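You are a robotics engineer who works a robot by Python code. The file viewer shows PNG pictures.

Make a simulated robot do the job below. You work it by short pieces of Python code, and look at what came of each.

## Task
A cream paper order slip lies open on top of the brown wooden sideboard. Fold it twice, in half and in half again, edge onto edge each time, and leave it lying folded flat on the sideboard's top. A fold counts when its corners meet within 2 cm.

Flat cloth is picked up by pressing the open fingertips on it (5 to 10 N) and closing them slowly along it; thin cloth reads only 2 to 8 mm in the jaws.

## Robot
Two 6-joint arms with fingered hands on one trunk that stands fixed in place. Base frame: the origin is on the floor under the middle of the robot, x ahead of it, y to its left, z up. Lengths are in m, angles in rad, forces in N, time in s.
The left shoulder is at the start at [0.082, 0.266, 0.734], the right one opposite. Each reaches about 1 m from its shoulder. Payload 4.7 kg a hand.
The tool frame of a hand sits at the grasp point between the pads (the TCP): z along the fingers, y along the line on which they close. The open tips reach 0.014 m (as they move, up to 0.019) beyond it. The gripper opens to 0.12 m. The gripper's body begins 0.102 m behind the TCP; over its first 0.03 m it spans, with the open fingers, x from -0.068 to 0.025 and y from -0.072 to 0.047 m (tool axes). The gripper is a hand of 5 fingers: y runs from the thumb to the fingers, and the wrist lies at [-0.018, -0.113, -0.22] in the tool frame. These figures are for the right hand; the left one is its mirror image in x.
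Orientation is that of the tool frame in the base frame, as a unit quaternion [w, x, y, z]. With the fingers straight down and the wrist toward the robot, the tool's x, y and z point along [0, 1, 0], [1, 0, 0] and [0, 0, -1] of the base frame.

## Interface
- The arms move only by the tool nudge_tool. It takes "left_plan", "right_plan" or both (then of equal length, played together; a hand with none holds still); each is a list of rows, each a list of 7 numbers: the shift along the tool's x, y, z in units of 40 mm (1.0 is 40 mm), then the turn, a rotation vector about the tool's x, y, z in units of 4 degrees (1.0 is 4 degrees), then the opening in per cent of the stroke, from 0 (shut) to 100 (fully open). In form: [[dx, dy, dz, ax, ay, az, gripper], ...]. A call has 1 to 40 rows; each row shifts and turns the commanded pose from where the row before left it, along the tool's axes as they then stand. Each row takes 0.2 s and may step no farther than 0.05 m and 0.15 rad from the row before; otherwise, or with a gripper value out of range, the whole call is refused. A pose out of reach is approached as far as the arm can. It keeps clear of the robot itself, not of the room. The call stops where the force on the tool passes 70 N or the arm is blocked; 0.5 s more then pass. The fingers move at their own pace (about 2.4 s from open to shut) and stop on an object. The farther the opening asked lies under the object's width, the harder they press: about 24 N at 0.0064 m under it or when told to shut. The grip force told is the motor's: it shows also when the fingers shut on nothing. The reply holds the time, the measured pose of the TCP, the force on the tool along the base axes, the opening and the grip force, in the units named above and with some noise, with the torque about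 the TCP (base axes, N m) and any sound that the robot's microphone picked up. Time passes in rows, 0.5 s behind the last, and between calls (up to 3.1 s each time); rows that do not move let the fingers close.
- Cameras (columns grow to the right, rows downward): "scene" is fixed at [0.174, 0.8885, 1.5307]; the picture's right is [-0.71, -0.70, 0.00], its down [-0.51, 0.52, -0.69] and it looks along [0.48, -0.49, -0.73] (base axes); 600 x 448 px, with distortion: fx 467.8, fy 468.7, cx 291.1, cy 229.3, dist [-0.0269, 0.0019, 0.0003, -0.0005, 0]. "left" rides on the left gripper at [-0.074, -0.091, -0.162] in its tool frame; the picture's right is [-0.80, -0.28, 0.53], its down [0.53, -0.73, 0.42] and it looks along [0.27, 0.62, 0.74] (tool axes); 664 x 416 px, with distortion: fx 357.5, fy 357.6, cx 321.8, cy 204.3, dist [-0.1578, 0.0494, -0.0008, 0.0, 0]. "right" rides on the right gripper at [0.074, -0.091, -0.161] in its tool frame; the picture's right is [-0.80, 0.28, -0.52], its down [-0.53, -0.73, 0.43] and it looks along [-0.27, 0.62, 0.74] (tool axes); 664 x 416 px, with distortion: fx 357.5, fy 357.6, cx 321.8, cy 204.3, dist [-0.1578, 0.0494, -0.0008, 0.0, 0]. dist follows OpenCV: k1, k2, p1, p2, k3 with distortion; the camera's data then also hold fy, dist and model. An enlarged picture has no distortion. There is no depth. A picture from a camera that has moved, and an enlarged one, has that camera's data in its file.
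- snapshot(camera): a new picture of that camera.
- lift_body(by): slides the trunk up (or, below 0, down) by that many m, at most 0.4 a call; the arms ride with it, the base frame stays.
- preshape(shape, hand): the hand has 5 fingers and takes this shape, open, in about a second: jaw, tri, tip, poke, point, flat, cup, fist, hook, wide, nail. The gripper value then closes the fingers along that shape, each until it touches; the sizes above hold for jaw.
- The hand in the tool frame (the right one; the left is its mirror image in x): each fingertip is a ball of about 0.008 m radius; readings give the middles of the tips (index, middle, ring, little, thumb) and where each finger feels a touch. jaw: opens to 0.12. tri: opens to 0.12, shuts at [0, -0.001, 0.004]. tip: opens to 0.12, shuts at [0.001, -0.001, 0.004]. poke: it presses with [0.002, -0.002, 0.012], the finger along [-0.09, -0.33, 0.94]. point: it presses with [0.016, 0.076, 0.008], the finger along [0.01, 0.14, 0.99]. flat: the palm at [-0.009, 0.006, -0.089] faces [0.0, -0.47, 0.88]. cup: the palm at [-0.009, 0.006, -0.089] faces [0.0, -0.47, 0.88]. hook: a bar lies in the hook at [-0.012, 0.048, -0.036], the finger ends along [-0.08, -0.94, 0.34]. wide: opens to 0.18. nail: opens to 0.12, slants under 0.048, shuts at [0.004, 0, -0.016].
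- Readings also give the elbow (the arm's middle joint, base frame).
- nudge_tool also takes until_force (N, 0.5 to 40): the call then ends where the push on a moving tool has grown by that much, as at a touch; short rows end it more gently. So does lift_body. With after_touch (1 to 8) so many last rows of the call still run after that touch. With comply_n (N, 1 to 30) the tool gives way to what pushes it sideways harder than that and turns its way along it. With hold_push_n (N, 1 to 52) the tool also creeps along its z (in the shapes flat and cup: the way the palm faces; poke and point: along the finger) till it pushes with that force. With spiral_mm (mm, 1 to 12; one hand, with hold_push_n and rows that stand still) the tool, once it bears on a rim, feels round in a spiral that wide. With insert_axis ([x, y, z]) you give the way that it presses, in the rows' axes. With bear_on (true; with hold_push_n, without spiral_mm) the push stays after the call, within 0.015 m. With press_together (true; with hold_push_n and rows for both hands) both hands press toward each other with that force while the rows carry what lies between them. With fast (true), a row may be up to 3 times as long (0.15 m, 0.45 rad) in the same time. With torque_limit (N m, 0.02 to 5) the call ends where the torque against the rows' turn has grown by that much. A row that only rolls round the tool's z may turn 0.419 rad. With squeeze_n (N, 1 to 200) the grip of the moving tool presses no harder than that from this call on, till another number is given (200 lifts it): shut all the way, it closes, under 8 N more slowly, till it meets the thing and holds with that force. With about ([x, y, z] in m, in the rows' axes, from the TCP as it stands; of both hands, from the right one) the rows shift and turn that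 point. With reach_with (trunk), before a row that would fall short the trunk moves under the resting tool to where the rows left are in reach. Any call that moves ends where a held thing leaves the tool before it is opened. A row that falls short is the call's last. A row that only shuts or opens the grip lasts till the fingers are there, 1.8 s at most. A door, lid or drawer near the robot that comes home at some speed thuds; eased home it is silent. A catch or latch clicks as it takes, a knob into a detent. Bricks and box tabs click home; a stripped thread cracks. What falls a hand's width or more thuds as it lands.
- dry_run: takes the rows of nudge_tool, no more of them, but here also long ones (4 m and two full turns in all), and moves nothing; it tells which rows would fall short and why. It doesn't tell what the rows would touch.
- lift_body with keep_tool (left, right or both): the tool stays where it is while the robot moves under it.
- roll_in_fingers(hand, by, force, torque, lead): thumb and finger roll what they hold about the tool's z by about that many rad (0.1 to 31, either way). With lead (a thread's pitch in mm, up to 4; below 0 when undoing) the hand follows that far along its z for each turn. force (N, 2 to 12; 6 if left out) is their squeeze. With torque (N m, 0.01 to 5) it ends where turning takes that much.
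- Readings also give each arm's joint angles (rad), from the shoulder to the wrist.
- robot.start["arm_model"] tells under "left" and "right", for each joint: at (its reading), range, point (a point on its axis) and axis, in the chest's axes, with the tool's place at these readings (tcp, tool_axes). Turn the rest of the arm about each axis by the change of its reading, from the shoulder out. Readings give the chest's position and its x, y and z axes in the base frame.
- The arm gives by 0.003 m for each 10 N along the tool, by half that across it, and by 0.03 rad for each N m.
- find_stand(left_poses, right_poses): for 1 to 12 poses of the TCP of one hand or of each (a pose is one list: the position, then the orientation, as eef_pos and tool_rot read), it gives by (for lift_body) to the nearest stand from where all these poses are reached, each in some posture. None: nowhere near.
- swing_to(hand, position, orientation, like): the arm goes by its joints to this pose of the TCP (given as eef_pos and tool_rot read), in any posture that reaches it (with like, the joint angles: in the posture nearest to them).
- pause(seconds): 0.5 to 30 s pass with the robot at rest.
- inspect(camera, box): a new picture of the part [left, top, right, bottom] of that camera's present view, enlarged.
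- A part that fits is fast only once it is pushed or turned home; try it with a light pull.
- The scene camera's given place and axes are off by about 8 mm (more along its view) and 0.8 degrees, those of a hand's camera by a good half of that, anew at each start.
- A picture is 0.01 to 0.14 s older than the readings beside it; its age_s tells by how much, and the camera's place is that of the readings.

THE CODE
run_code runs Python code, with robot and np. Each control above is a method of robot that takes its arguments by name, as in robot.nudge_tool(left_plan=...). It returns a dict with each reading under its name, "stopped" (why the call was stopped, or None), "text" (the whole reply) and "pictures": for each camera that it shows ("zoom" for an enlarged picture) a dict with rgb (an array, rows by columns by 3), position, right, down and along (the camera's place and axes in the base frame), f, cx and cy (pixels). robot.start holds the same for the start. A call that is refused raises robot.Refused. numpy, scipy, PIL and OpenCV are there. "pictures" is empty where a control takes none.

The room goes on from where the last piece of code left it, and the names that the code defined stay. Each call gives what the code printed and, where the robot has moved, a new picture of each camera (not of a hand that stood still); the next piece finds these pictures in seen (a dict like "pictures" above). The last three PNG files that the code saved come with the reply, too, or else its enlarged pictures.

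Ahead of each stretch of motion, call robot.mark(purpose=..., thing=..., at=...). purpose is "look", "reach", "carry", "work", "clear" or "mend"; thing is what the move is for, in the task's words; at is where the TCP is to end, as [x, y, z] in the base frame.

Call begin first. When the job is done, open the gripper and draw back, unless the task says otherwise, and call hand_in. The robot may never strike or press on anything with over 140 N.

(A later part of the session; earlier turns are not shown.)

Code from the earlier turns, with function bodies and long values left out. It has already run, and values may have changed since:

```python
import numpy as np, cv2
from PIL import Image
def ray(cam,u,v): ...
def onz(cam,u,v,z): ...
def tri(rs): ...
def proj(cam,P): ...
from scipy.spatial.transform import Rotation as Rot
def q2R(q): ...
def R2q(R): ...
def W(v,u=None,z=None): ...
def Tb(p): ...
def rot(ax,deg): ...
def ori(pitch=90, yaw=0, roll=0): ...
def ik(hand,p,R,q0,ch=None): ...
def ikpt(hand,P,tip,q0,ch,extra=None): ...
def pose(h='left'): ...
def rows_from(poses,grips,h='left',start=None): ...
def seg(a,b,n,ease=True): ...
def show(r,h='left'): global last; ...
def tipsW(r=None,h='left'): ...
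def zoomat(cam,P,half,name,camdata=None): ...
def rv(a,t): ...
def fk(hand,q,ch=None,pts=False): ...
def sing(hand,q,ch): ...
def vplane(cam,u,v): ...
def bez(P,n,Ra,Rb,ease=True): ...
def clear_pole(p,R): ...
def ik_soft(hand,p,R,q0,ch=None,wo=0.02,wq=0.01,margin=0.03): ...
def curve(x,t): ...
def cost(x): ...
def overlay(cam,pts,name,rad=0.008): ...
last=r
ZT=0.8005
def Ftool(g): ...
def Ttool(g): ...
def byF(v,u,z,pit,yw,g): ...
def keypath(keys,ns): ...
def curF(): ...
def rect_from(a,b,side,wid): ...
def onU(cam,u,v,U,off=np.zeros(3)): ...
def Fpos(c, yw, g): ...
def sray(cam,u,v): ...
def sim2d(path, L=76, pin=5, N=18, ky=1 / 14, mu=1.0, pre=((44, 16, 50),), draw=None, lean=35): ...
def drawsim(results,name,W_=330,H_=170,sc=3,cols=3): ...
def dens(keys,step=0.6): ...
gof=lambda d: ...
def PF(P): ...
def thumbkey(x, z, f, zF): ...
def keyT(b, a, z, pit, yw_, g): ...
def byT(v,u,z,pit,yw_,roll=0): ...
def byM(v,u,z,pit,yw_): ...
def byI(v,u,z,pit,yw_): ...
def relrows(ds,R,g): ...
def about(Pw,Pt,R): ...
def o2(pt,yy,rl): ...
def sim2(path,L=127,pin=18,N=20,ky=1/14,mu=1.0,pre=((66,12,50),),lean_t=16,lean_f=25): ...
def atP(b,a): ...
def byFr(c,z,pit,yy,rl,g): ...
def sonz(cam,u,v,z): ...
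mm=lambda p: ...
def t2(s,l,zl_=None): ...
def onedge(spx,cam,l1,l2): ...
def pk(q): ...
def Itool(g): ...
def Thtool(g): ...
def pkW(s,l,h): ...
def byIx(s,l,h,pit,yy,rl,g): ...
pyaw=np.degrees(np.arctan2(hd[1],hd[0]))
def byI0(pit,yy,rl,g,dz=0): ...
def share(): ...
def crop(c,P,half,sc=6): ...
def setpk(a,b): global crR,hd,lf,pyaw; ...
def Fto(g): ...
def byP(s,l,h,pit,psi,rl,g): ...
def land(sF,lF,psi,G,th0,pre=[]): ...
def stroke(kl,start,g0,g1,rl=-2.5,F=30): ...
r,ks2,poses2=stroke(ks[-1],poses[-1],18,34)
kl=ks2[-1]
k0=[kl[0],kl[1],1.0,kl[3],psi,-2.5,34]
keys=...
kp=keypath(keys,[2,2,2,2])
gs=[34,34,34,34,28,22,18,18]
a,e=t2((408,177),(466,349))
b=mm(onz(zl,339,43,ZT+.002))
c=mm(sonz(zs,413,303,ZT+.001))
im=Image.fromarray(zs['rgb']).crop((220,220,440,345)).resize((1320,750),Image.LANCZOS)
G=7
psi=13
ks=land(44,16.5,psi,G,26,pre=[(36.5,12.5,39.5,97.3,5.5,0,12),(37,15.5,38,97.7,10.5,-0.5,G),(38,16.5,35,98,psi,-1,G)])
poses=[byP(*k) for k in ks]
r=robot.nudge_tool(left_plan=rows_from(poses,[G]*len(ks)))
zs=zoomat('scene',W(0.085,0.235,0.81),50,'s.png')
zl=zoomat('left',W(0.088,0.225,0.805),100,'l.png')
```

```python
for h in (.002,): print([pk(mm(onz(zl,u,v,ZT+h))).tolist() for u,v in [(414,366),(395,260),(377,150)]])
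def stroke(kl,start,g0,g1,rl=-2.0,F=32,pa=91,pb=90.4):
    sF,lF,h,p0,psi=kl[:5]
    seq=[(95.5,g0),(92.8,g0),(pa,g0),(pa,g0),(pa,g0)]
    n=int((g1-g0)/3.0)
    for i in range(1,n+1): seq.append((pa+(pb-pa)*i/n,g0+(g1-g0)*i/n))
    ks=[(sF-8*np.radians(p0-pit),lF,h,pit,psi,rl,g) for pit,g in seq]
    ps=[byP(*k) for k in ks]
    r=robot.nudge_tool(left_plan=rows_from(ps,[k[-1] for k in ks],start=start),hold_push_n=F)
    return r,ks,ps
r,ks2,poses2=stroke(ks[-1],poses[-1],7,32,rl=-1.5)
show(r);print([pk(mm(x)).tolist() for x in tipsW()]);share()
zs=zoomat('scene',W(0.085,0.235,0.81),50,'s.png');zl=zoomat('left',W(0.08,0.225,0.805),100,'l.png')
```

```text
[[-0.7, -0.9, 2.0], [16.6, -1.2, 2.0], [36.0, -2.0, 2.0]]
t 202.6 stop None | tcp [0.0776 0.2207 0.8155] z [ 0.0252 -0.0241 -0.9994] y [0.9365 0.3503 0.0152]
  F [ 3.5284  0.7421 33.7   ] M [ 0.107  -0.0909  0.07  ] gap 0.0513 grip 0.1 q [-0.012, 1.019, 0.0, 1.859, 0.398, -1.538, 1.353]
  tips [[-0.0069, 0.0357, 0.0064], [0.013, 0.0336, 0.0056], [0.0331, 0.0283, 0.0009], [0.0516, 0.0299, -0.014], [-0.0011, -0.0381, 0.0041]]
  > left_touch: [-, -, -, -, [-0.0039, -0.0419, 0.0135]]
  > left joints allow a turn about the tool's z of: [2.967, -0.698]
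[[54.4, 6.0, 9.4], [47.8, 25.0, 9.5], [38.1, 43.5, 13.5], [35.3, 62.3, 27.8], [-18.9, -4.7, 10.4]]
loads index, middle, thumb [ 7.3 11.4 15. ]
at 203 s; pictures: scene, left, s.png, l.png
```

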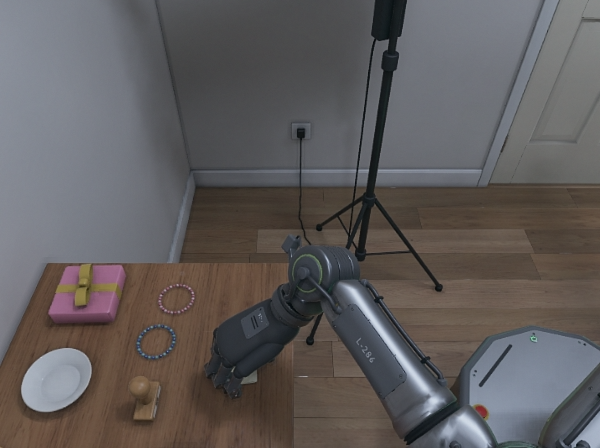

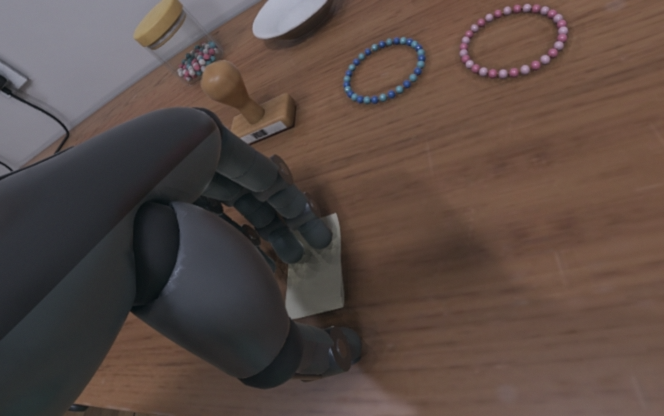

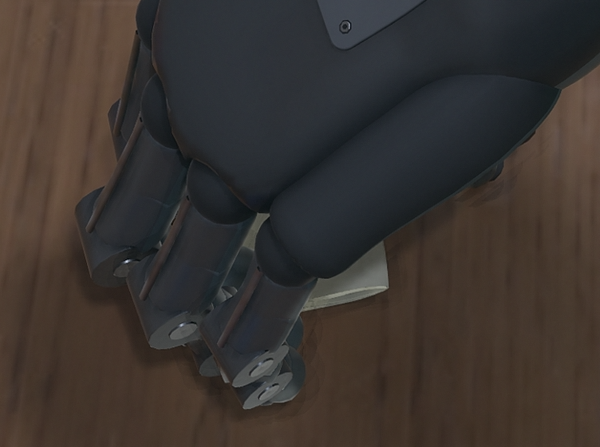

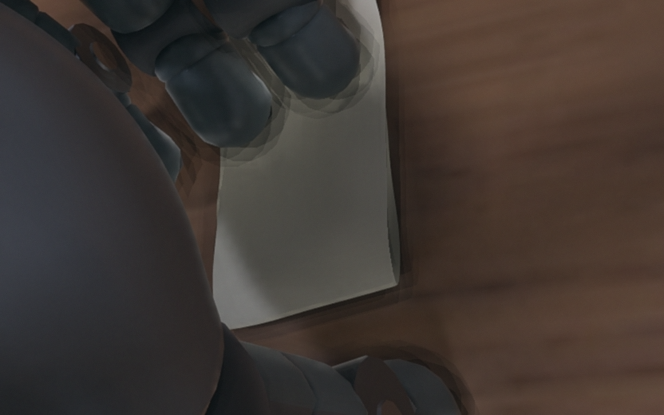

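```python
kl=ks2[-1]
k0=[kl[0]+3,kl[1],1.0,kl[3],psi,-1.5,36]
keys=[k0,[k0[0],kl[1],12,91,psi,-1.5,36],[k0[0]-4,kl[1],34,92,psi,0,36],[48,4,62,94,psi-10,0,60],[56,-14,78,95,psi-22,0,88]]
kp=keypath(keys,[2,2,3,4])
poses=[byP(*k) for k in kp]
robot.mark(purpose='clear',thing='order slip (lift off and check the folds)',at=[float(x) for x in poses[-1][0]])
gs=[36,36,36,36,45,55,65,75,85,88,88]
r=robot.nudge_tool(left_plan=rows_from(poses,gs,start=byP(*k0)))
show(r);print([pk(mm(x)).tolist() for x in tipsW()])
zs=zoomat('scene',W(0.088,0.235,0.81),50,'s.png');zl=zoomat('left',W(0.092,0.235,0.812),70,'l.png')
```

```text
t 206.1 stop None | tcp [0.0567 0.2057 0.8801] z [-0.082   0.0052 -0.9966] y [ 0.9965 -0.0172 -0.0821]
  F [ 0.3514  0.2156 -0.2   ] M [-0.0354  0.0067  0.02  ] gap 0.1044 grip 0.1 q [-0.058, 1.272, 0.0, 1.957, 0.763, -1.384, 1.141]
  tips [[-0.0068, 0.0605, 0.005], [0.0131, 0.0596, 0.005], [0.0324, 0.0615, -0.0004], [0.0513, 0.0611, -0.0194], [0.0001, -0.062, 0.0025]]
  > left joints allow a turn about the tool's z of: [2.443, -0.698]
[[53.4, -22.8, 69.6], [55.5, -3.0, 69.8], [60.7, 15.7, 75.1], [64.7, 34.1, 94.1], [-66.1, 2.3, 82.2]]
at 206 s; pictures: scene, right, left, s.png, l.png
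```

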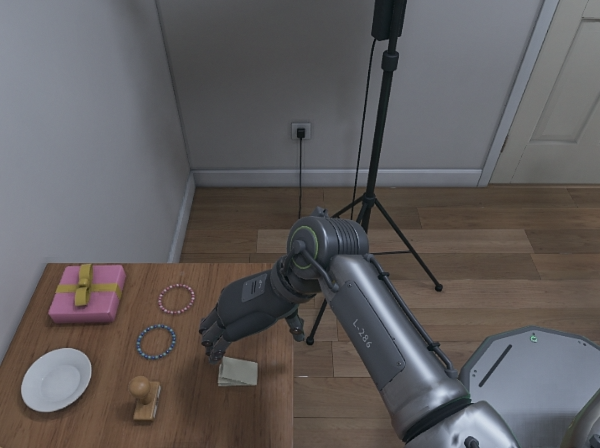

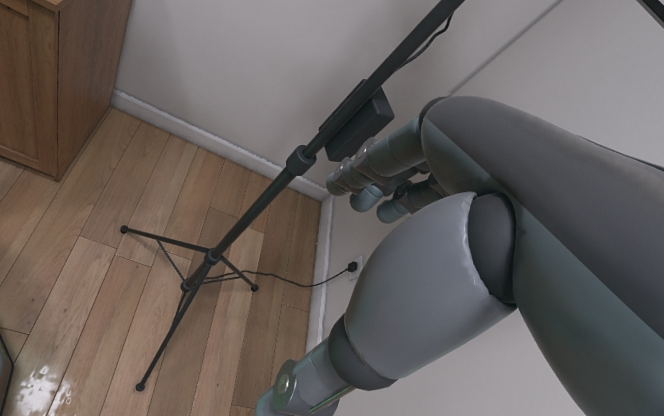

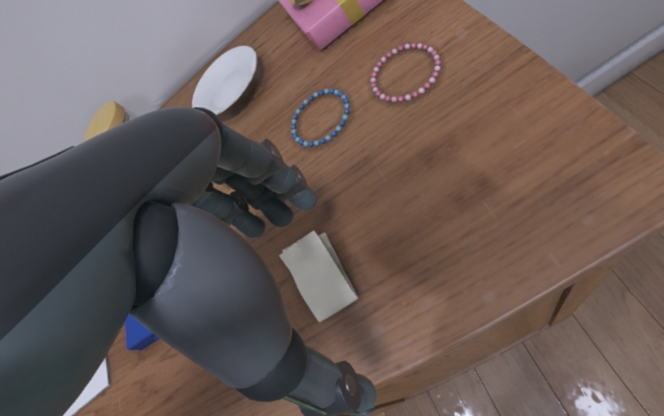

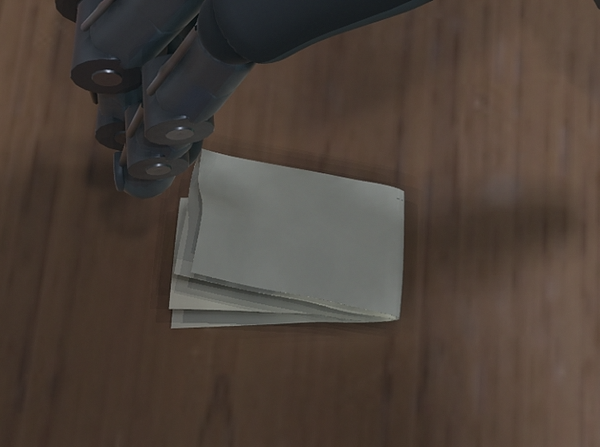

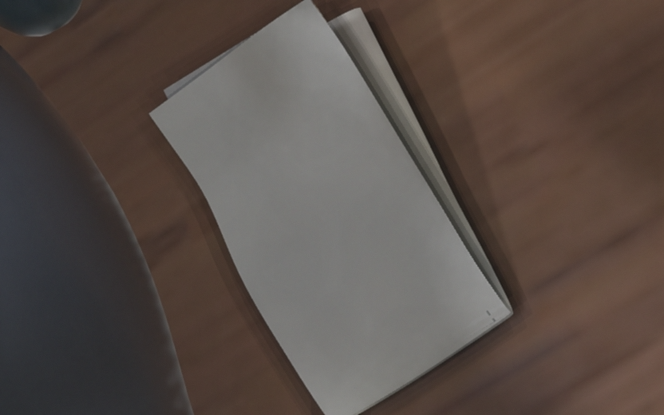

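```python
z2=zoomat('left',W(0.10,0.24,0.815),70,'l.png');z3=zoomat('left',W(0.075,0.24,0.805),70,'l2.png')
im=Image.fromarray(zs['rgb']).crop((150,130,420,345)).resize((1350,1075),Image.LANCZOS);im.save('a.png')
print('A-near',t2((192,271),(149,114)))
print('B-near',t2((173.5,274),(164,91)))
print('topR',t2((202,150),(309,-2)))
print('botR',t2((181,198),(360,8)))
print('crR',t2((405,191),(513,314)))
print('A-far',mm(sonz(zs,171,328,ZT+.0005)),'crL',mm(sonz(zs,398,319,ZT+.002)))
for h in (.005,.01,.015): print('B-far',mm(sonz(zs,169,308,ZT+h)))
```

```text
A-near (array([116.2, 254. ,  29.2]), array([0.3, 0.3]))
B-near (array([121.8, 252.5,  24.2]), array([0.2, 0.2]))
topR (array([117.4, 218.4,  29.5]), array([0.5, 0.5]))
botR (array([125.8, 219.8,   4.2]), array([0.5, 0.5]))
crR (array([ 62.7, 216.7,   3. ]), array([0.6, 0.6]))
A-far [124.5 256.9   0.5] crL [ 62.  254.6   2. ]
B-far [125.  253.2   5. ]
B-far [124.1 255.6  10. ]
B-far [123.3 257.9  15. ]
at 206 s; pictures: l.png, l2.png, a.png
```

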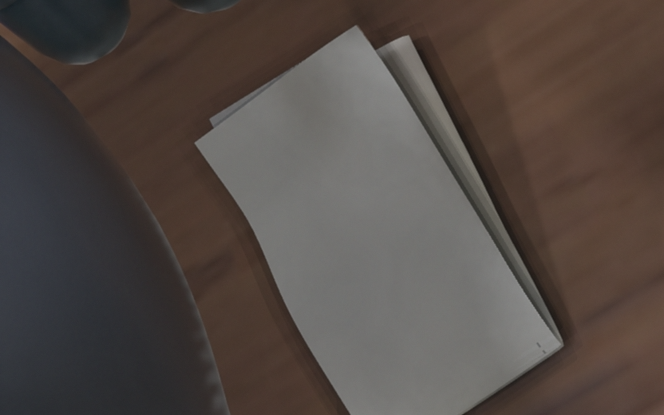

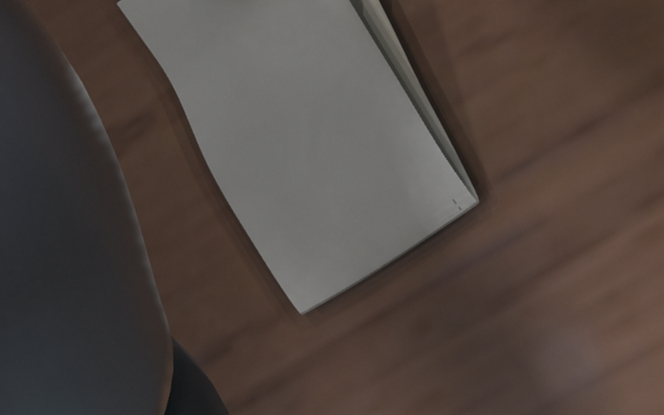

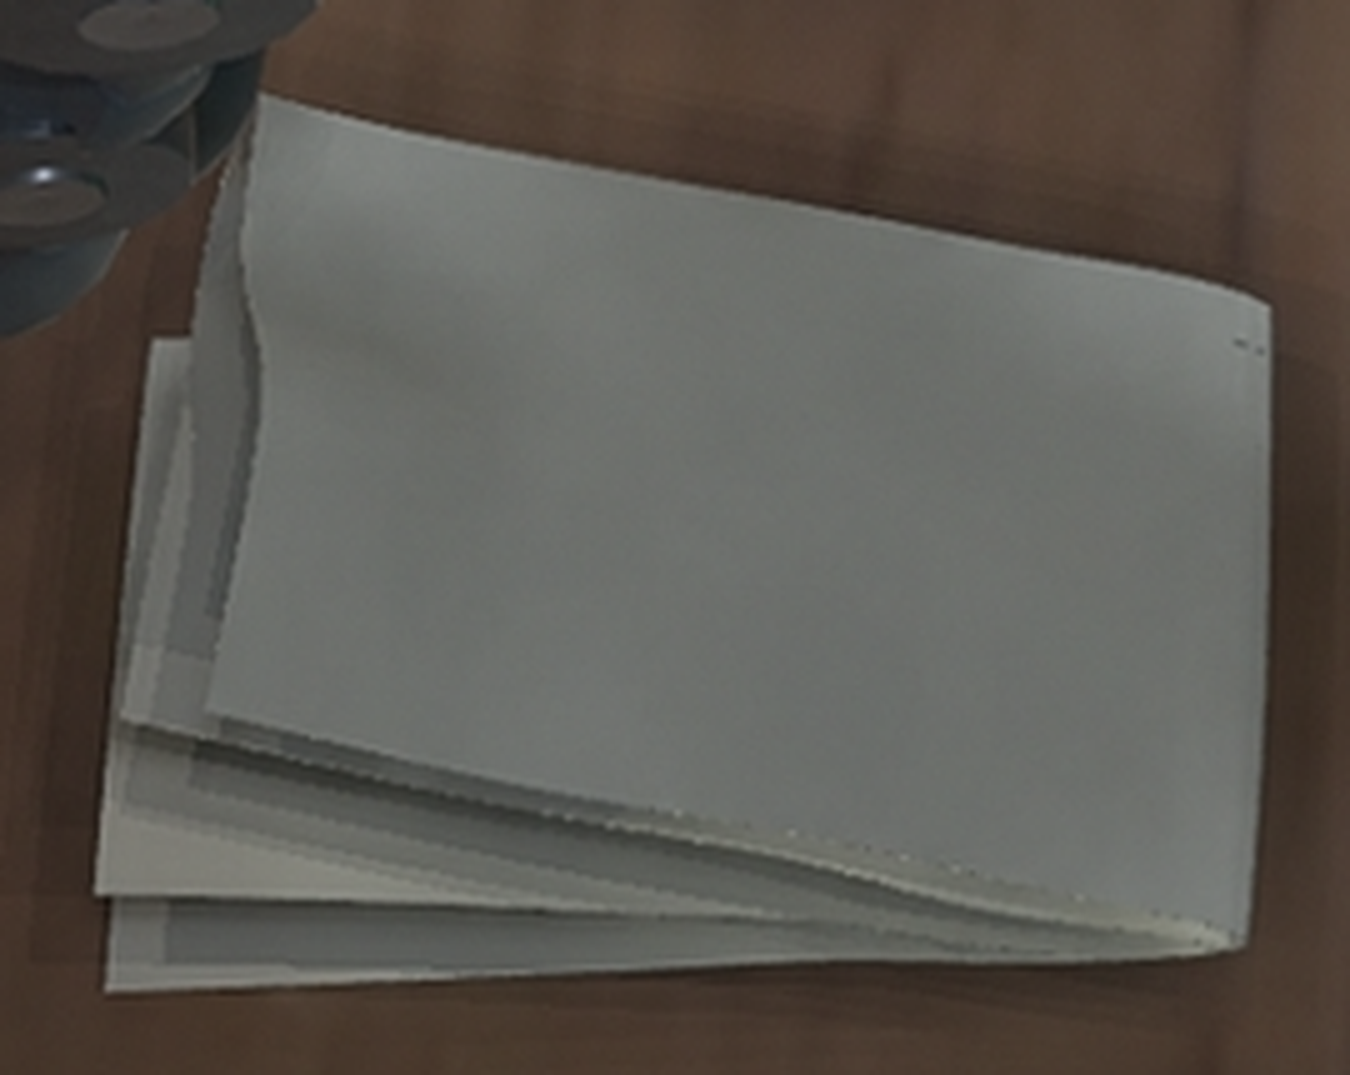

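```python
setpk((62.7,216.7),(125.8,219.8));print(pyaw)
def curve_match(spts,cam,lpts):
    out=[]
    for sp in spts:
        o,d=sray(zs,*sp);best=None
        for t in np.arange(0.74,0.9,0.0002):
            P=o+d*t;q=np.array(proj(cam,P))
            for a_,b_ in zip(lpts[:-1],lpts[1:]):
                a_=np.array(a_,float);b_=np.array(b_,float);w=np.clip((q-a_)@(b_-a_)/((b_-a_)@(b_-a_)),0,1);e=np.linalg.norm(a_+w*(b_-a_)-q)
                if best is None or e<best[0]: best=(e,P)
        out.append(pk(mm(best[1])).tolist()+[round(best[0],1)])
    return out
sc=lambda x,y:(150+x/5,130+y/5)
Rs=[sc(*p) for p in [(1272,308),(1220,285),(1150,266),(1000,241),(850,212),(700,186),(550,158),(400,128),(262,95)]]
Rl=[(513,314),(505,305),(480,272),(440,205),(400,135),(360,72),(330,25),(312,-1)]
for x in curve_match(Rs,zl,Rl): print('R',x)
Ls=[sc(*p) for p in [(1245,945),(1160,912),(1080,895),(905,857),(790,832),(675,812),(500,775),(350,742),(208,707)]]
Ll=[(149,114),(178,152),(204,193),(222,237),(243,283),(280,345),(324,414),(335,430)]
for x in curve_match(Ls,zl,Ll): print('L',x)
for p_ in [(1200,955),(1080,960),(850,958),(500,977),(107,990)]:
    print('bottom edge (if lat 37.7):',[pk(mm(sonz(zs,*sc(*p_),ZT+h))).tolist() for h in (0,0.003)])
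```

```text
2.812586759918186
R [-0.4, 0.2, 2.6, np.float64(6.9)]
R [2.5, -0.1, 4.8, np.float64(0.3)]
R [6.3, -0.1, 7.5, np.float64(0.2)]
R [14.5, -0.2, 10.9, np.float64(0.1)]
R [22.8, -0.6, 14.2, np.float64(0.2)]
R [31.0, -0.9, 17.2, np.float64(0.3)]
R [39.1, -1.1, 20.7, np.float64(0.3)]
R [47.1, -1.3, 24.5, np.float64(0.2)]
R [54.3, -1.5, 28.5, np.float64(0.3)]
L [0.9, 37.6, 1.2, np.float64(1.3)]
L [5.4, 37.1, 4.6, np.float64(0.3)]
L [9.7, 37.0, 6.9, np.float64(0.2)]
L [18.9, 36.7, 11.7, np.float64(0.3)]
L [25.0, 36.4, 14.8, np.float64(0.0)]
L [31.1, 35.9, 16.8, np.float64(0.4)]
L [40.4, 34.9, 19.8, np.float64(0.4)]
L [48.0, 34.5, 23.6, np.float64(0.2)]
L [55.2, 34.5, 28.6, np.float64(0.2)]
bottom edge (if lat 37.7): [[3.5, 37.5, 0.0], [3.3, 38.9, 3.0]]
bottom edge (if lat 37.7): [[10.1, 37.4, 0.0], [9.9, 38.9, 3.0]]
bottom edge (if lat 37.7): [[22.8, 36.8, 0.0], [22.6, 38.2, 3.0]]
bottom edge (if lat 37.7): [[42.1, 37.1, 0.0], [41.7, 38.5, 3.0]]
bottom edge (if lat 37.7): [[63.7, 36.9, 0.0], [63.3, 38.2, 3.0]]
at 206 s; pictures: none, as the robot has not moved
```

```python
G=45;psi=0
p,R=pose();g=last['left_finger_gap']/0.12*100;f0=pk(mm(p+R@Fto(88)));print(f0)
keys=[[f0[0],f0[1],f0[2],94.7,-1-pyaw,0,88],[47,12,52,97,-1,-1,55],[44.5,18.5,37,98,0,-2,G]]
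pre=[tuple(k) for k in keypath(keys,[3,3])]
ks=land(50,18.5,psi,G,25,pre=pre)
ks=[k[:3]+(99,k[4],-2.5,k[6]) if i>=len(pre) else k for i,k in enumerate(ks)]
poses=[byP(*k) for k in ks]
gs=[75,62,50]+[G]*(len(ks)-3)
robot.mark(purpose='work',thing='order slip (pin the top half and ease the second fold closed)',at=[float(x) for x in poses[-1][0]])
r=robot.nudge_tool(left_plan=rows_from(poses,gs))
show(r);print([pk(mm(x)).tolist() for x in tipsW()]);share()
zs=zoomat('scene',W(0.088,0.235,0.81),50,'s.png');zl=zoomat('left',W(0.09,0.235,0.805),100,'l.png')
```

```text
[ 53.8 -11.7  69.6]
t 209.0 stop None | tcp [0.0782 0.2328 0.8193] z [-0.1479 -0.0547 -0.9875] y [ 0.9881  0.0354 -0.15  ]
  F [1.8286 1.0081 7.5   ] M [ 0.0804 -0.2608  0.06  ] gap 0.0533 grip 0.1 q [-0.073, 1.189, 0.0, 1.761, 0.784, -1.264, 1.047]
  tips [[-0.007, 0.0345, 0.0057], [0.0124, 0.035, 0.0034], [0.0339, 0.0361, 0.0], [0.0513, 0.0379, -0.0146], [0.0001, -0.0361, 0.0041]]
  > left joints allow a turn about the tool's z of: [2.269, -0.873]
[[49.5, 7.6, 8.3], [50.5, 27.1, 9.6], [52.2, 48.7, 11.7], [56.2, 66.7, 25.0], [-20.0, 15.7, 20.2]]
loads index, middle, thumb [1.6 5.7 0.2]
at 209 s; pictures: scene, left, s.png, l.png
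```

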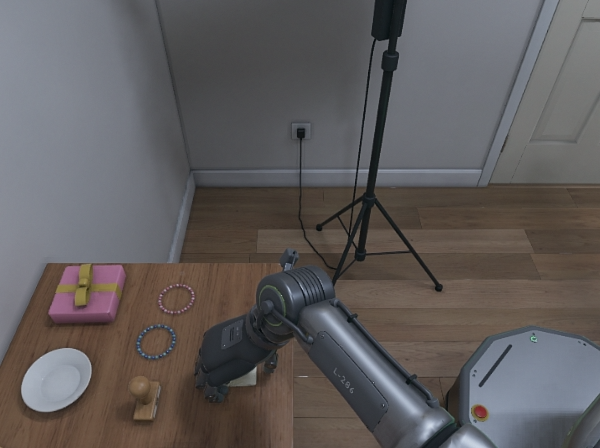

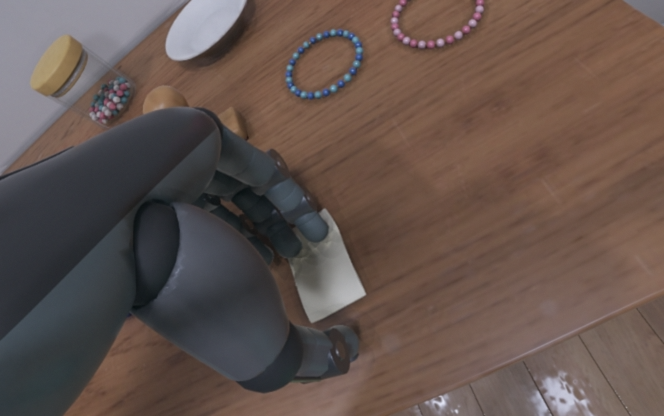

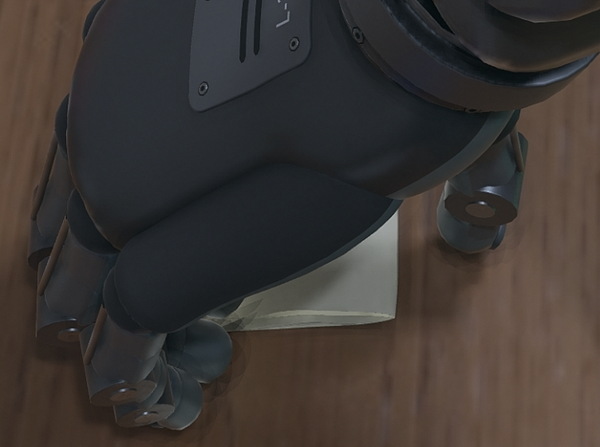

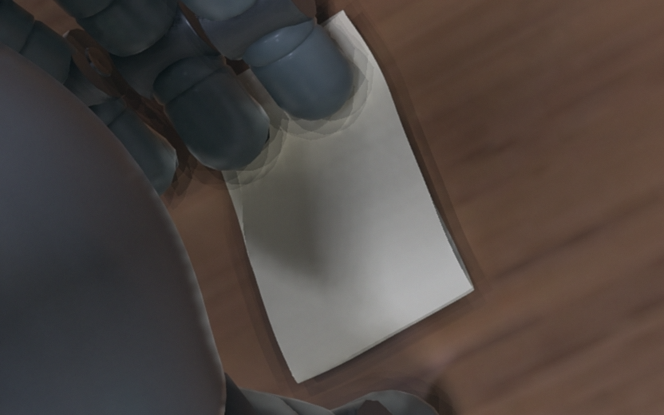

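```python
c,e=t2((395,317),(298,383));print('before crL',pk(c),e,'crR',pk(mm(onz(zl,473,290,ZT+.003))))
kl=ks[-1]
ks2=[kl]*3+[(kl[0]+7*x,)+kl[1:] for x in (0.12,0.32,0.55,0.78,0.93,1.0)]
poses2=[byP(*k) for k in ks2]
r=robot.nudge_tool(left_plan=rows_from(poses2,[G]*len(ks2),start=poses[-1]),hold_push_n=30)
show(r);print([pk(mm(x)).tolist() for x in tipsW()]);share()
zs=zoomat('scene',W(0.088,0.235,0.81),50,'s.png');zl=zoomat('left',W(0.095,0.235,0.805),100,'l.png')
```

```text
before crL [ 2.2 37.3  2.2] [0.3 0.3] crR [1.9 0.  3. ]
t 211.4 stop None | tcp [0.0824 0.2299 0.8174] z [-0.1203 -0.0488 -0.9915] y [ 0.9919  0.0346 -0.122 ]
  F [-7.3255  4.241  31.7   ] M [ 0.1078 -0.8899  0.13  ] gap 0.0516 grip 0.0 q [-0.065, 1.166, 0.0, 1.751, 0.742, -1.257, 1.04]
  tips [[-0.0072, 0.0328, 0.0058], [0.0132, 0.0334, 0.0034], [0.0339, 0.0361, 0.0], [0.0513, 0.0379, -0.0146], [0.0001, -0.0361, 0.0041]]
  > left joints allow a turn about the tool's z of: [2.443, -0.873]
[[52.1, 4.3, 7.5], [53.2, 24.7, 8.9], [56.4, 45.5, 11.0], [60.2, 63.5, 24.5], [-16.0, 12.6, 17.2]]
loads index, middle, thumb [19.2 12.1  0.4]
at 212 s; pictures: scene, right, left, s.png, l.png
```

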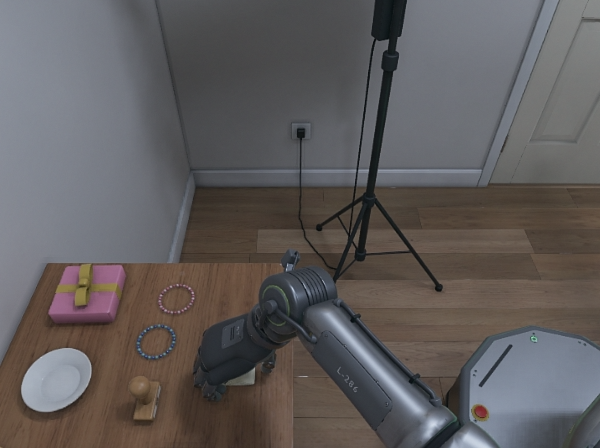

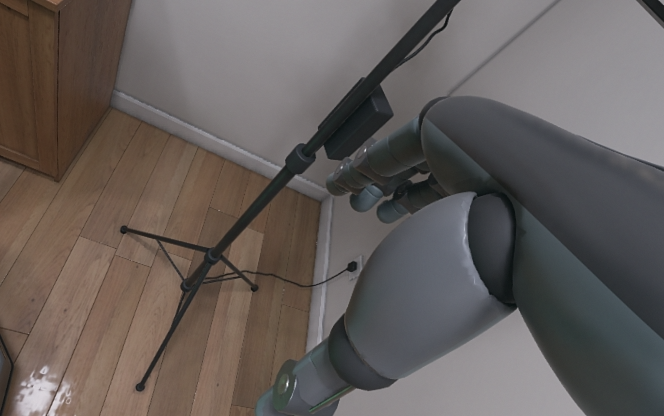

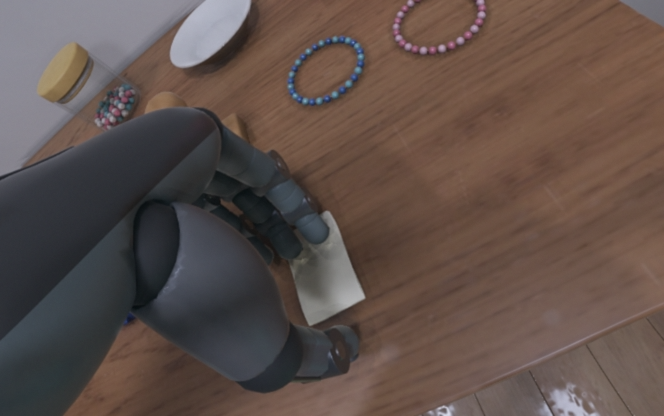

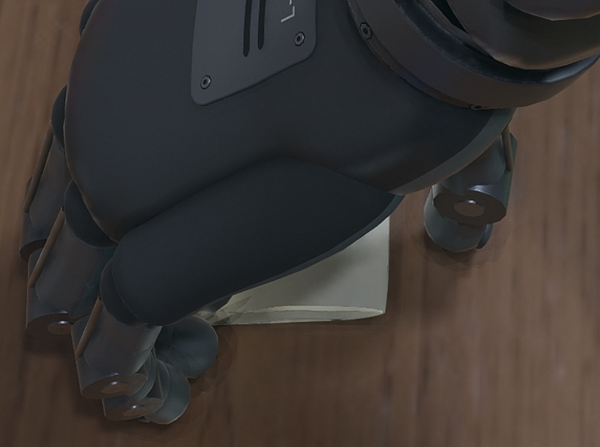

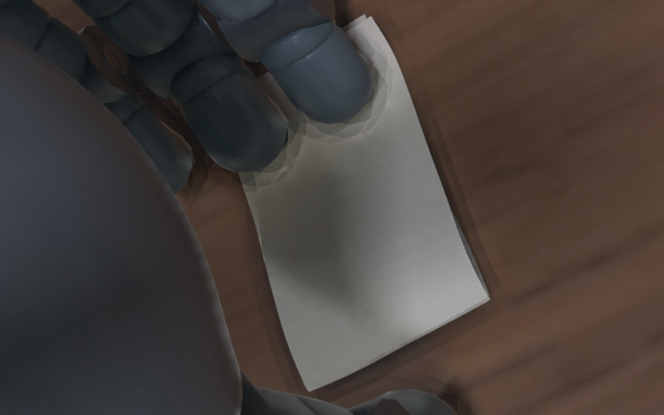

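```python
c,e=t2((385,313),(309,390));print('after crL',pk(c),e,'crR',pk(mm(onz(zl,489,299,ZT+.003))))
print('tips',pk(mm(onz(zl,372,17,ZT+.004))),pk(mm(onz(zl,363,14,ZT+.003))))
z2=zoomat('left',W(0.115,0.228,0.803),56,'l.png');z3=zoomat('left',W(0.072,0.235,0.803),56,'l2.png')
im=Image.fromarray(zs['rgb']).crop((190,240,410,345)).resize((1320,630),Image.LANCZOS);im.save('a.png')
```

```text
after crL [ 5.3 35.7  1.6] [0.5 0.5] crR [ 4.3 -2.4  3. ]
tips [63.8 -4.4  4. ] [66.1 -2.7  3. ]
at 212 s; pictures: l.png, l2.png, a.png
```

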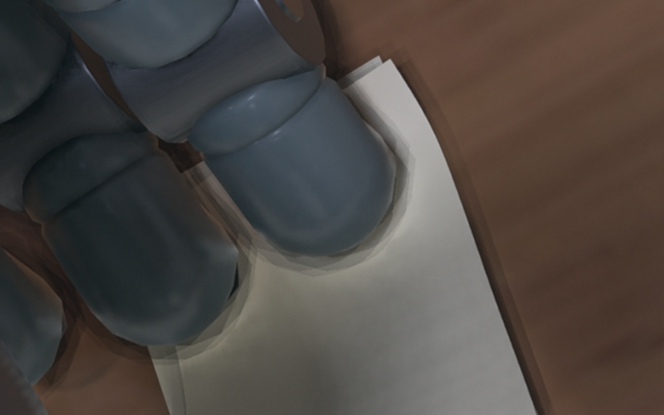

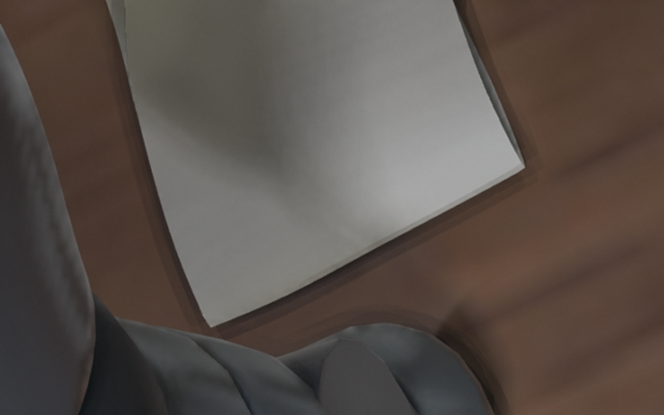

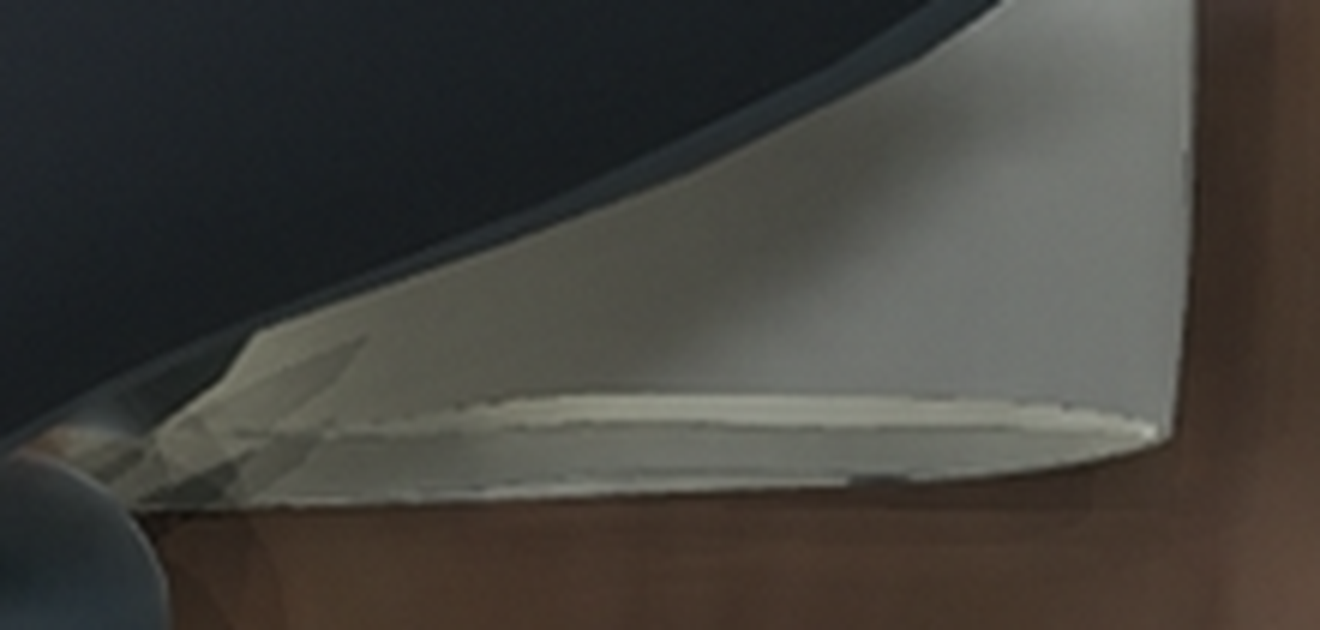

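```python
p,R=pose();Fw=p+R@Fto(G);fv=Tb(Fw);print(fv)
def byFw(v,u,z,pit,yy,rl,g):
    R=o2(pit,yy,rl);return (W(v,u,z)-R@Fto(g),R)
for yt in (45,52):
    ks_=[(fv[0],fv[1],0.808,98,y,-2.5,G) for y in np.linspace(10,yt,6)]+[(fv[0],fv[1],0.86,90,yt,0,G)]
    tcp=byFw(*ks_[-1])[0]
    ps=[byFw(*k) for k in ks_]+[(tcp,o2(90,y,0)) for y in np.linspace(yt-20,yt-180,9)]
    hdn=np.array([np.cos(np.radians(yt)),np.sin(np.radians(yt))]);nose=fv[:2]-0.048*hdn
    ps+=[byFw(nose[0],nose[1],z,pt,yt-180,0,29) for z,pt in ((0.85,84),(0.82,80),(0.808,90),(0.80,93))]
    d=robot.dry_run(left_plan=rows_from(ps,[G]*len(ps)))
    print(yt,d['text'])
```

```text
[0.1164 0.2338 0.808 ]
45 left hand would fall short: row 18 (row 18: the arm is stretched; short by 0.011 m and 0.017 rad; another posture of the arm reaches the last pose; with reach_with the robot looks for a place from which the rows are in reach)
left fingertips at the last pose, as now bent (base frame): [[0.5, 0.654, 0.785], [0.52, 0.653, 0.786], [0.54, 0.651, 0.789], [0.558, 0.648, 0.803], [0.507, 0.723, 0.788]]
52 every row is in reach
left fingertips at the last pose, as now bent (base frame): [[0.506, 0.654, 0.785], [0.526, 0.655, 0.785], [0.547, 0.655, 0.789], [0.565, 0.655, 0.802], [0.506, 0.723, 0.788]]
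at 212 s; pictures: scene
```

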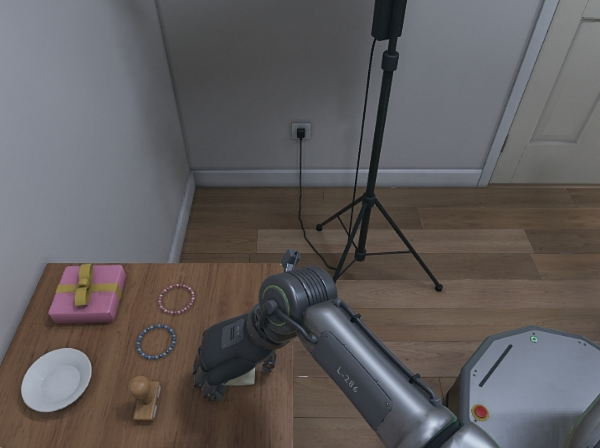

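```python
for yt,Ft in ((50,(0.084,0.250)),(44,(0.086,0.250))):
    ks_=[(fv[0]+(Ft[0]-fv[0])*t,fv[1]+(Ft[1]-fv[1])*t,0.806,98-4*t,3+(yt-3)*t,-2.5,G) for t in np.linspace(1/7,1,7)]+[(Ft[0],Ft[1],0.86,90,yt,0,G)]
    tcp=byFw(*ks_[-1])[0]
    ps=[byFw(*k) for k in ks_]+[(tcp,o2(90,y,0)) for y in np.linspace(yt-20,yt-190,9)]
    hdn=np.array([np.cos(np.radians(yt)),np.sin(np.radians(yt))]);nose=np.array(Ft)-0.045*hdn
    ps+=[byFw(nose[0],nose[1],z,pt,yt-185,0,29) for z,pt in ((0.85,84),(0.82,78),(0.808,90),(0.798,95))]
    d=robot.dry_run(left_plan=rows_from(ps,[G]*len(ps)))
    print(yt,d['text'])
```

```text
50 left hand would fall short: row 8 (row 8: joint 5 at its end (1 is at the shoulder); short by 0.007 m and 0.017 rad; another posture of the arm reaches the last pose; with reach_with the robot looks for a place from which the rows are in reach)
left fingertips at the last pose, as now bent (base frame): [[0.469, 0.646, 0.784], [0.489, 0.645, 0.784], [0.509, 0.642, 0.788], [0.528, 0.64, 0.801], [0.477, 0.715, 0.788]]
44 left hand would fall short: row 19 (row 19: joint 5 at its end (1 is at the shoulder); short by 0.032 m and 0.105 rad; another posture of the arm reaches the last pose; with reach_with the robot looks for a place from which the rows are in reach)
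left fingertips at the last pose, as now bent (base frame): [[0.465, 0.649, 0.784], [0.485, 0.645, 0.784], [0.505, 0.641, 0.788], [0.522, 0.636, 0.801], [0.48, 0.716, 0.789]]
at 212 s; pictures: scene
```

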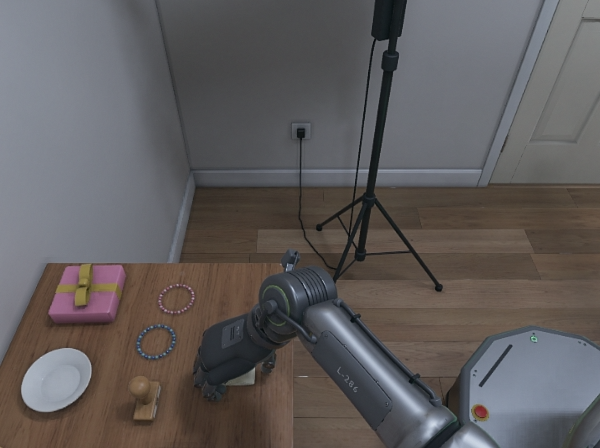

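```python
from scipy.optimize import least_squares
am=robot.start['arm_model']['left']
q0=np.array(am['at']);Pj=np.array(am['point']);Aj=np.array(am['axis']);rg=np.array(am['range'])
TA=np.array(am['tool_axes']).T
act=[0,1,3,4,5,6]
def fk(q):
    Rr=np.eye(3);t=np.zeros(3)
    for j in act:
        Rj=Rot.from_rotvec(Aj[j]/np.linalg.norm(Aj[j])*(q[j]-q0[j])).as_matrix()
        t=t+Rr@(Pj[j]-Rj@Pj[j]);Rr=Rr@Rj
    return Rr@np.array(am['tcp'])+t,Rr@TA
ch=np.array([0.002,0,1.228])
qn=np.array(last['left_joint angles']);pp,RR=fk(qn);print(pp+ch,last['left_eef_pos'],np.degrees(Rot.from_matrix(RR.T@pose()[1]).magnitude()))
def ik(p,R,qs,dz=0):
    def f(x):
        q=np.zeros(7);q[act]=x;pp,RR=fk(q);return np.r_[(pp+ch+[0,0,dz]-p)*10,Rot.from_matrix(RR.T@R).as_rotvec()]
    s=least_squares(f,qs[act]);q=np.zeros(7);q[act]=s.x;return q,np.linalg.norm(s.fun)
for dz in (0,-0.1,0.06):
  for c in ((0.05,0.22),(0.085,0.2),(0.06,0.12)):
    for pit in (80,90,98):
        out=[]
        for sg in (1,-1):
            q=qn.copy();lastok=None
            for y in np.arange(0,200,4)*sg:
                q,e=ik(*byFw(c[0],c[1],0.808,pit,y,0,29),q,dz)
                if e>2e-3 or np.any(q[act]<rg[act,0]+0.03) or np.any(q[act]>rg[act,1]-0.03): break
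                lastok=y
            out.append((int(lastok),np.round(q,2).tolist()))
        print(dz,c,pit,out)
```

```text
[0.4899 0.6839 0.8207] [0.4898, 0.6819, 0.8174] 0.21188695400031504
0 (0.05, 0.22) 80 [(40, [0.11, 0.7, 0.0, 1.92, -0.13, -2.0, 1.45]), (-136, [0.5, 1.01, 0.0, 0.59, 1.52, -2.01, -2.21])]
0 (0.05, 0.22) 90 [(40, [0.11, 0.83, 0.0, 1.9, 0.21, -1.99, 1.58]), (-148, [0.44, 1.01, 0.0, 0.86, 1.41, -2.01, -2.22])]
0 (0.05, 0.22) 98 [(48, [0.15, 0.9, 0.0, 1.82, 0.43, -2.0, 1.74]), (-156, [0.39, 1.01, 0.0, 1.07, 1.34, -1.99, -2.22])]
0 (0.085, 0.2) 80 [(44, [0.22, 0.67, 0.0, 1.77, -0.17, -1.99, 1.45]), (-128, [0.74, 0.99, 0.0, 0.17, 1.34, -1.93, -2.34])]
0 (0.085, 0.2) 90 [(44, [0.22, 0.79, 0.0, 1.75, 0.14, -1.99, 1.55]), (-144, [0.62, 0.97, 0.0, 0.58, 1.26, -1.99, -2.31])]
0 (0.085, 0.2) 98 [(48, [0.24, 0.86, 0.0, 1.69, 0.37, -1.98, 1.66]), (-152, [0.53, 0.97, 0.0, 0.85, 1.22, -1.98, -2.28])]
0 (0.06, 0.12) 80 [(40, [0.3, 0.49, 0.0, 1.79, -0.37, -2.01, 1.32]), (-140, [0.7, 0.89, 0.0, 0.48, 1.35, -2.01, -2.21])]
0 (0.06, 0.12) 90 [(32, [0.27, 0.63, 0.0, 1.83, -0.01, -1.99, 1.34]), (-144, [0.58, 0.89, 0.0, 0.83, 1.33, -1.98, -2.06])]
0 (0.06, 0.12) 98 [(32, [0.28, 0.72, 0.0, 1.79, 0.23, -1.99, 1.42]), (-152, [0.55, 0.88, 0.0, 1.01, 1.22, -2.0, -2.09])]
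-0.1 (0.05, 0.22) 80 [(24, [0.07, 1.0, 0.0, 2.16, 0.23, -1.98, 1.45]), (-28, [-0.81, 1.92, 0.0, 2.03, -0.08, -0.41, 2.06])]
-0.1 (0.05, 0.22) 90 [(28, [0.11, 1.11, 0.0, 2.07, 0.53, -1.98, 1.59]), (-140, [0.4, 1.17, 0.0, 1.05, 1.67, -2.01, -1.91])]
-0.1 (0.05, 0.22) 98 [(36, [0.16, 1.15, 0.0, 1.97, 0.71, -2.0, 1.71]), (-148, [0.39, 1.17, 0.0, 1.2, 1.57, -2.01, -1.95])]
-0.1 (0.085, 0.2) 80 [(28, [0.19, 0.92, 0.0, 2.02, 0.13, -2.01, 1.37]), (-128, [0.57, 1.11, 0.0, 0.66, 1.65, -2.03, -1.95])]
-0.1 (0.085, 0.2) 90 [(32, [0.23, 1.01, 0.0, 1.93, 0.41, -2.03, 1.5]), (-132, [0.51, 1.13, 0.0, 0.9, 1.59, -1.98, -1.87])]
-0.1 (0.085, 0.2) 98 [(36, [0.26, 1.07, 0.0, 1.85, 0.61, -2.01, 1.59]), (-140, [0.5, 1.12, 0.0, 1.04, 1.47, -2.0, -1.91])]
-0.1 (0.06, 0.12) 80 [(16, [0.25, 0.75, 0.0, 2.1, 0.0, -2.01, 1.14]), (-132, [0.57, 1.03, 0.0, 0.88, 1.68, -1.99, -1.77])]
-0.1 (0.06, 0.12) 90 [(12, [0.27, 0.89, 0.0, 2.04, 0.35, -1.98, 1.23]), (-136, [0.55, 1.03, 0.0, 1.06, 1.56, -1.99, -1.73])]
-0.1 (0.06, 0.12) 98 [(16, [0.32, 0.93, 0.0, 1.95, 0.53, -2.01, 1.31]), (-140, [0.54, 1.02, 0.0, 1.19, 1.45, -2.0, -1.72])]
0.06 (0.05, 0.22) 80 [(52, [0.16, 0.59, 0.0, 1.71, -0.25, -1.98, 1.58]), (-136, [0.67, 0.94, 0.0, 0.17, 1.28, -1.91, -2.51])]
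0.06 (0.05, 0.22) 90 [(56, [0.17, 0.7, 0.0, 1.7, 0.06, -2.01, 1.72]), (-156, [0.53, 0.91, 0.0, 0.64, 1.17, -1.99, -2.51])]
0.06 (0.05, 0.22) 98 [(60, [0.17, 0.78, 0.0, 1.67, 0.3, -1.99, 1.85]), (-168, [0.43, 0.91, 0.0, 0.93, 1.12, -2.0, -2.53])]
0.06 (0.085, 0.2) 80 [(60, [0.3, 0.57, 0.0, 1.49, -0.27, -1.99, 1.66]), (-120, [0.65, 0.95, 0.0, 0.17, 1.44, -1.77, -2.3])]
0.06 (0.085, 0.2) 90 [(60, [0.28, 0.67, 0.0, 1.53, 0.02, -1.99, 1.73]), (-144, [0.77, 0.9, 0.0, 0.17, 1.06, -1.83, -2.58])]
0.06 (0.085, 0.2) 98 [(68, [0.3, 0.74, 0.0, 1.47, 0.25, -1.99, 1.9]), (-176, [0.62, 0.85, 0.0, 0.66, 0.88, -1.99, -2.81])]
0.06 (0.06, 0.12) 80 [(52, [0.34, 0.42, 0.0, 1.55, -0.44, -1.98, 1.52]), (-136, [0.78, 0.84, 0.0, 0.17, 1.24, -1.85, -2.4])]
0.06 (0.06, 0.12) 90 [(48, [0.31, 0.52, 0.0, 1.62, -0.14, -1.98, 1.54]), (-164, [0.77, 0.77, 0.0, 0.42, 0.93, -1.98, -2.63])]
0.06 (0.06, 0.12) 98 [(52, [0.32, 0.6, 0.0, 1.59, 0.09, -2.0, 1.66]), (-164, [0.59, 0.79, 0.0, 0.83, 1.01, -1.98, -2.42])]
at 212 s; pictures: none, as the robot has not moved
```

```python
yt=48;Ft=(0.084,0.250);y0=pyaw
k0=(fv[0]+0.0035,fv[1]+0.002,0.7985,99,y0,-2.5,G)
ks_=[(k0[0]-0.002,k0[1],0.8035,99,y0+1,-2.5,G)]
for t in (0.10,0.25,0.42,0.59,0.76,0.91,1.0):
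    ks_.append((k0[0]-0.002+(Ft[0]-k0[0]+0.002)*t,k0[1]+(Ft[1]-k0[1])*t,0.804,99,y0+1+(yt-y0-1)*t,-2.5,G))
ps=[byFw(*k) for k in ks_]
robot.mark(purpose='work',thing='order slip (turn it so the fingertips can reach the second crease)',at=[float(x) for x in ps[-1][0]])
r=robot.nudge_tool(left_plan=rows_from(ps,[G]*len(ps),start=byFw(*k0)))
show(r);print(np.round([mm(x) for x in tipsW()],1));share()
zs=zoomat('scene',W(0.07,0.235,0.81),50,'s.png');zl=zoomat('left',W(0.07,0.235,0.805),100,'l.png')
```

```text
t 213.7 stop None | tcp [0.0605 0.2222 0.8182] z [-0.0575 -0.1326 -0.9895] y [ 0.6758  0.7244 -0.1364]
  F [ 4.4525  0.2562 18.    ] M [ 0.5407 -0.3341 -0.11  ] gap 0.0515 grip 0.0 q [0.082, 1.007, 0.0, 1.808, 0.515, -1.831, 1.723]
  tips [[-0.0071, 0.0329, 0.0042], [0.0135, 0.0323, 0.0045], [0.0339, 0.0361, 0.0], [0.0513, 0.0379, -0.0146], [0.0001, -0.0361, 0.0041]]
  > left_touch: [-, [0.0178, 0.03, 0.0143], -, -, -]
  > left joints allow a turn about the tool's z of: [3.316, -0.175]
[[ 87.7 240.7   9.4]
 [ 72.1 254.1   8.2]
 [ 59.9 271.3  11.2]
 [ 49.2 286.3  24.5]
 [ 35.7 195.6  18.6]]
loads index, middle, thumb [ 3.6 14.6 -0.2]
at 214 s; pictures: scene, left, s.png, l.png
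```

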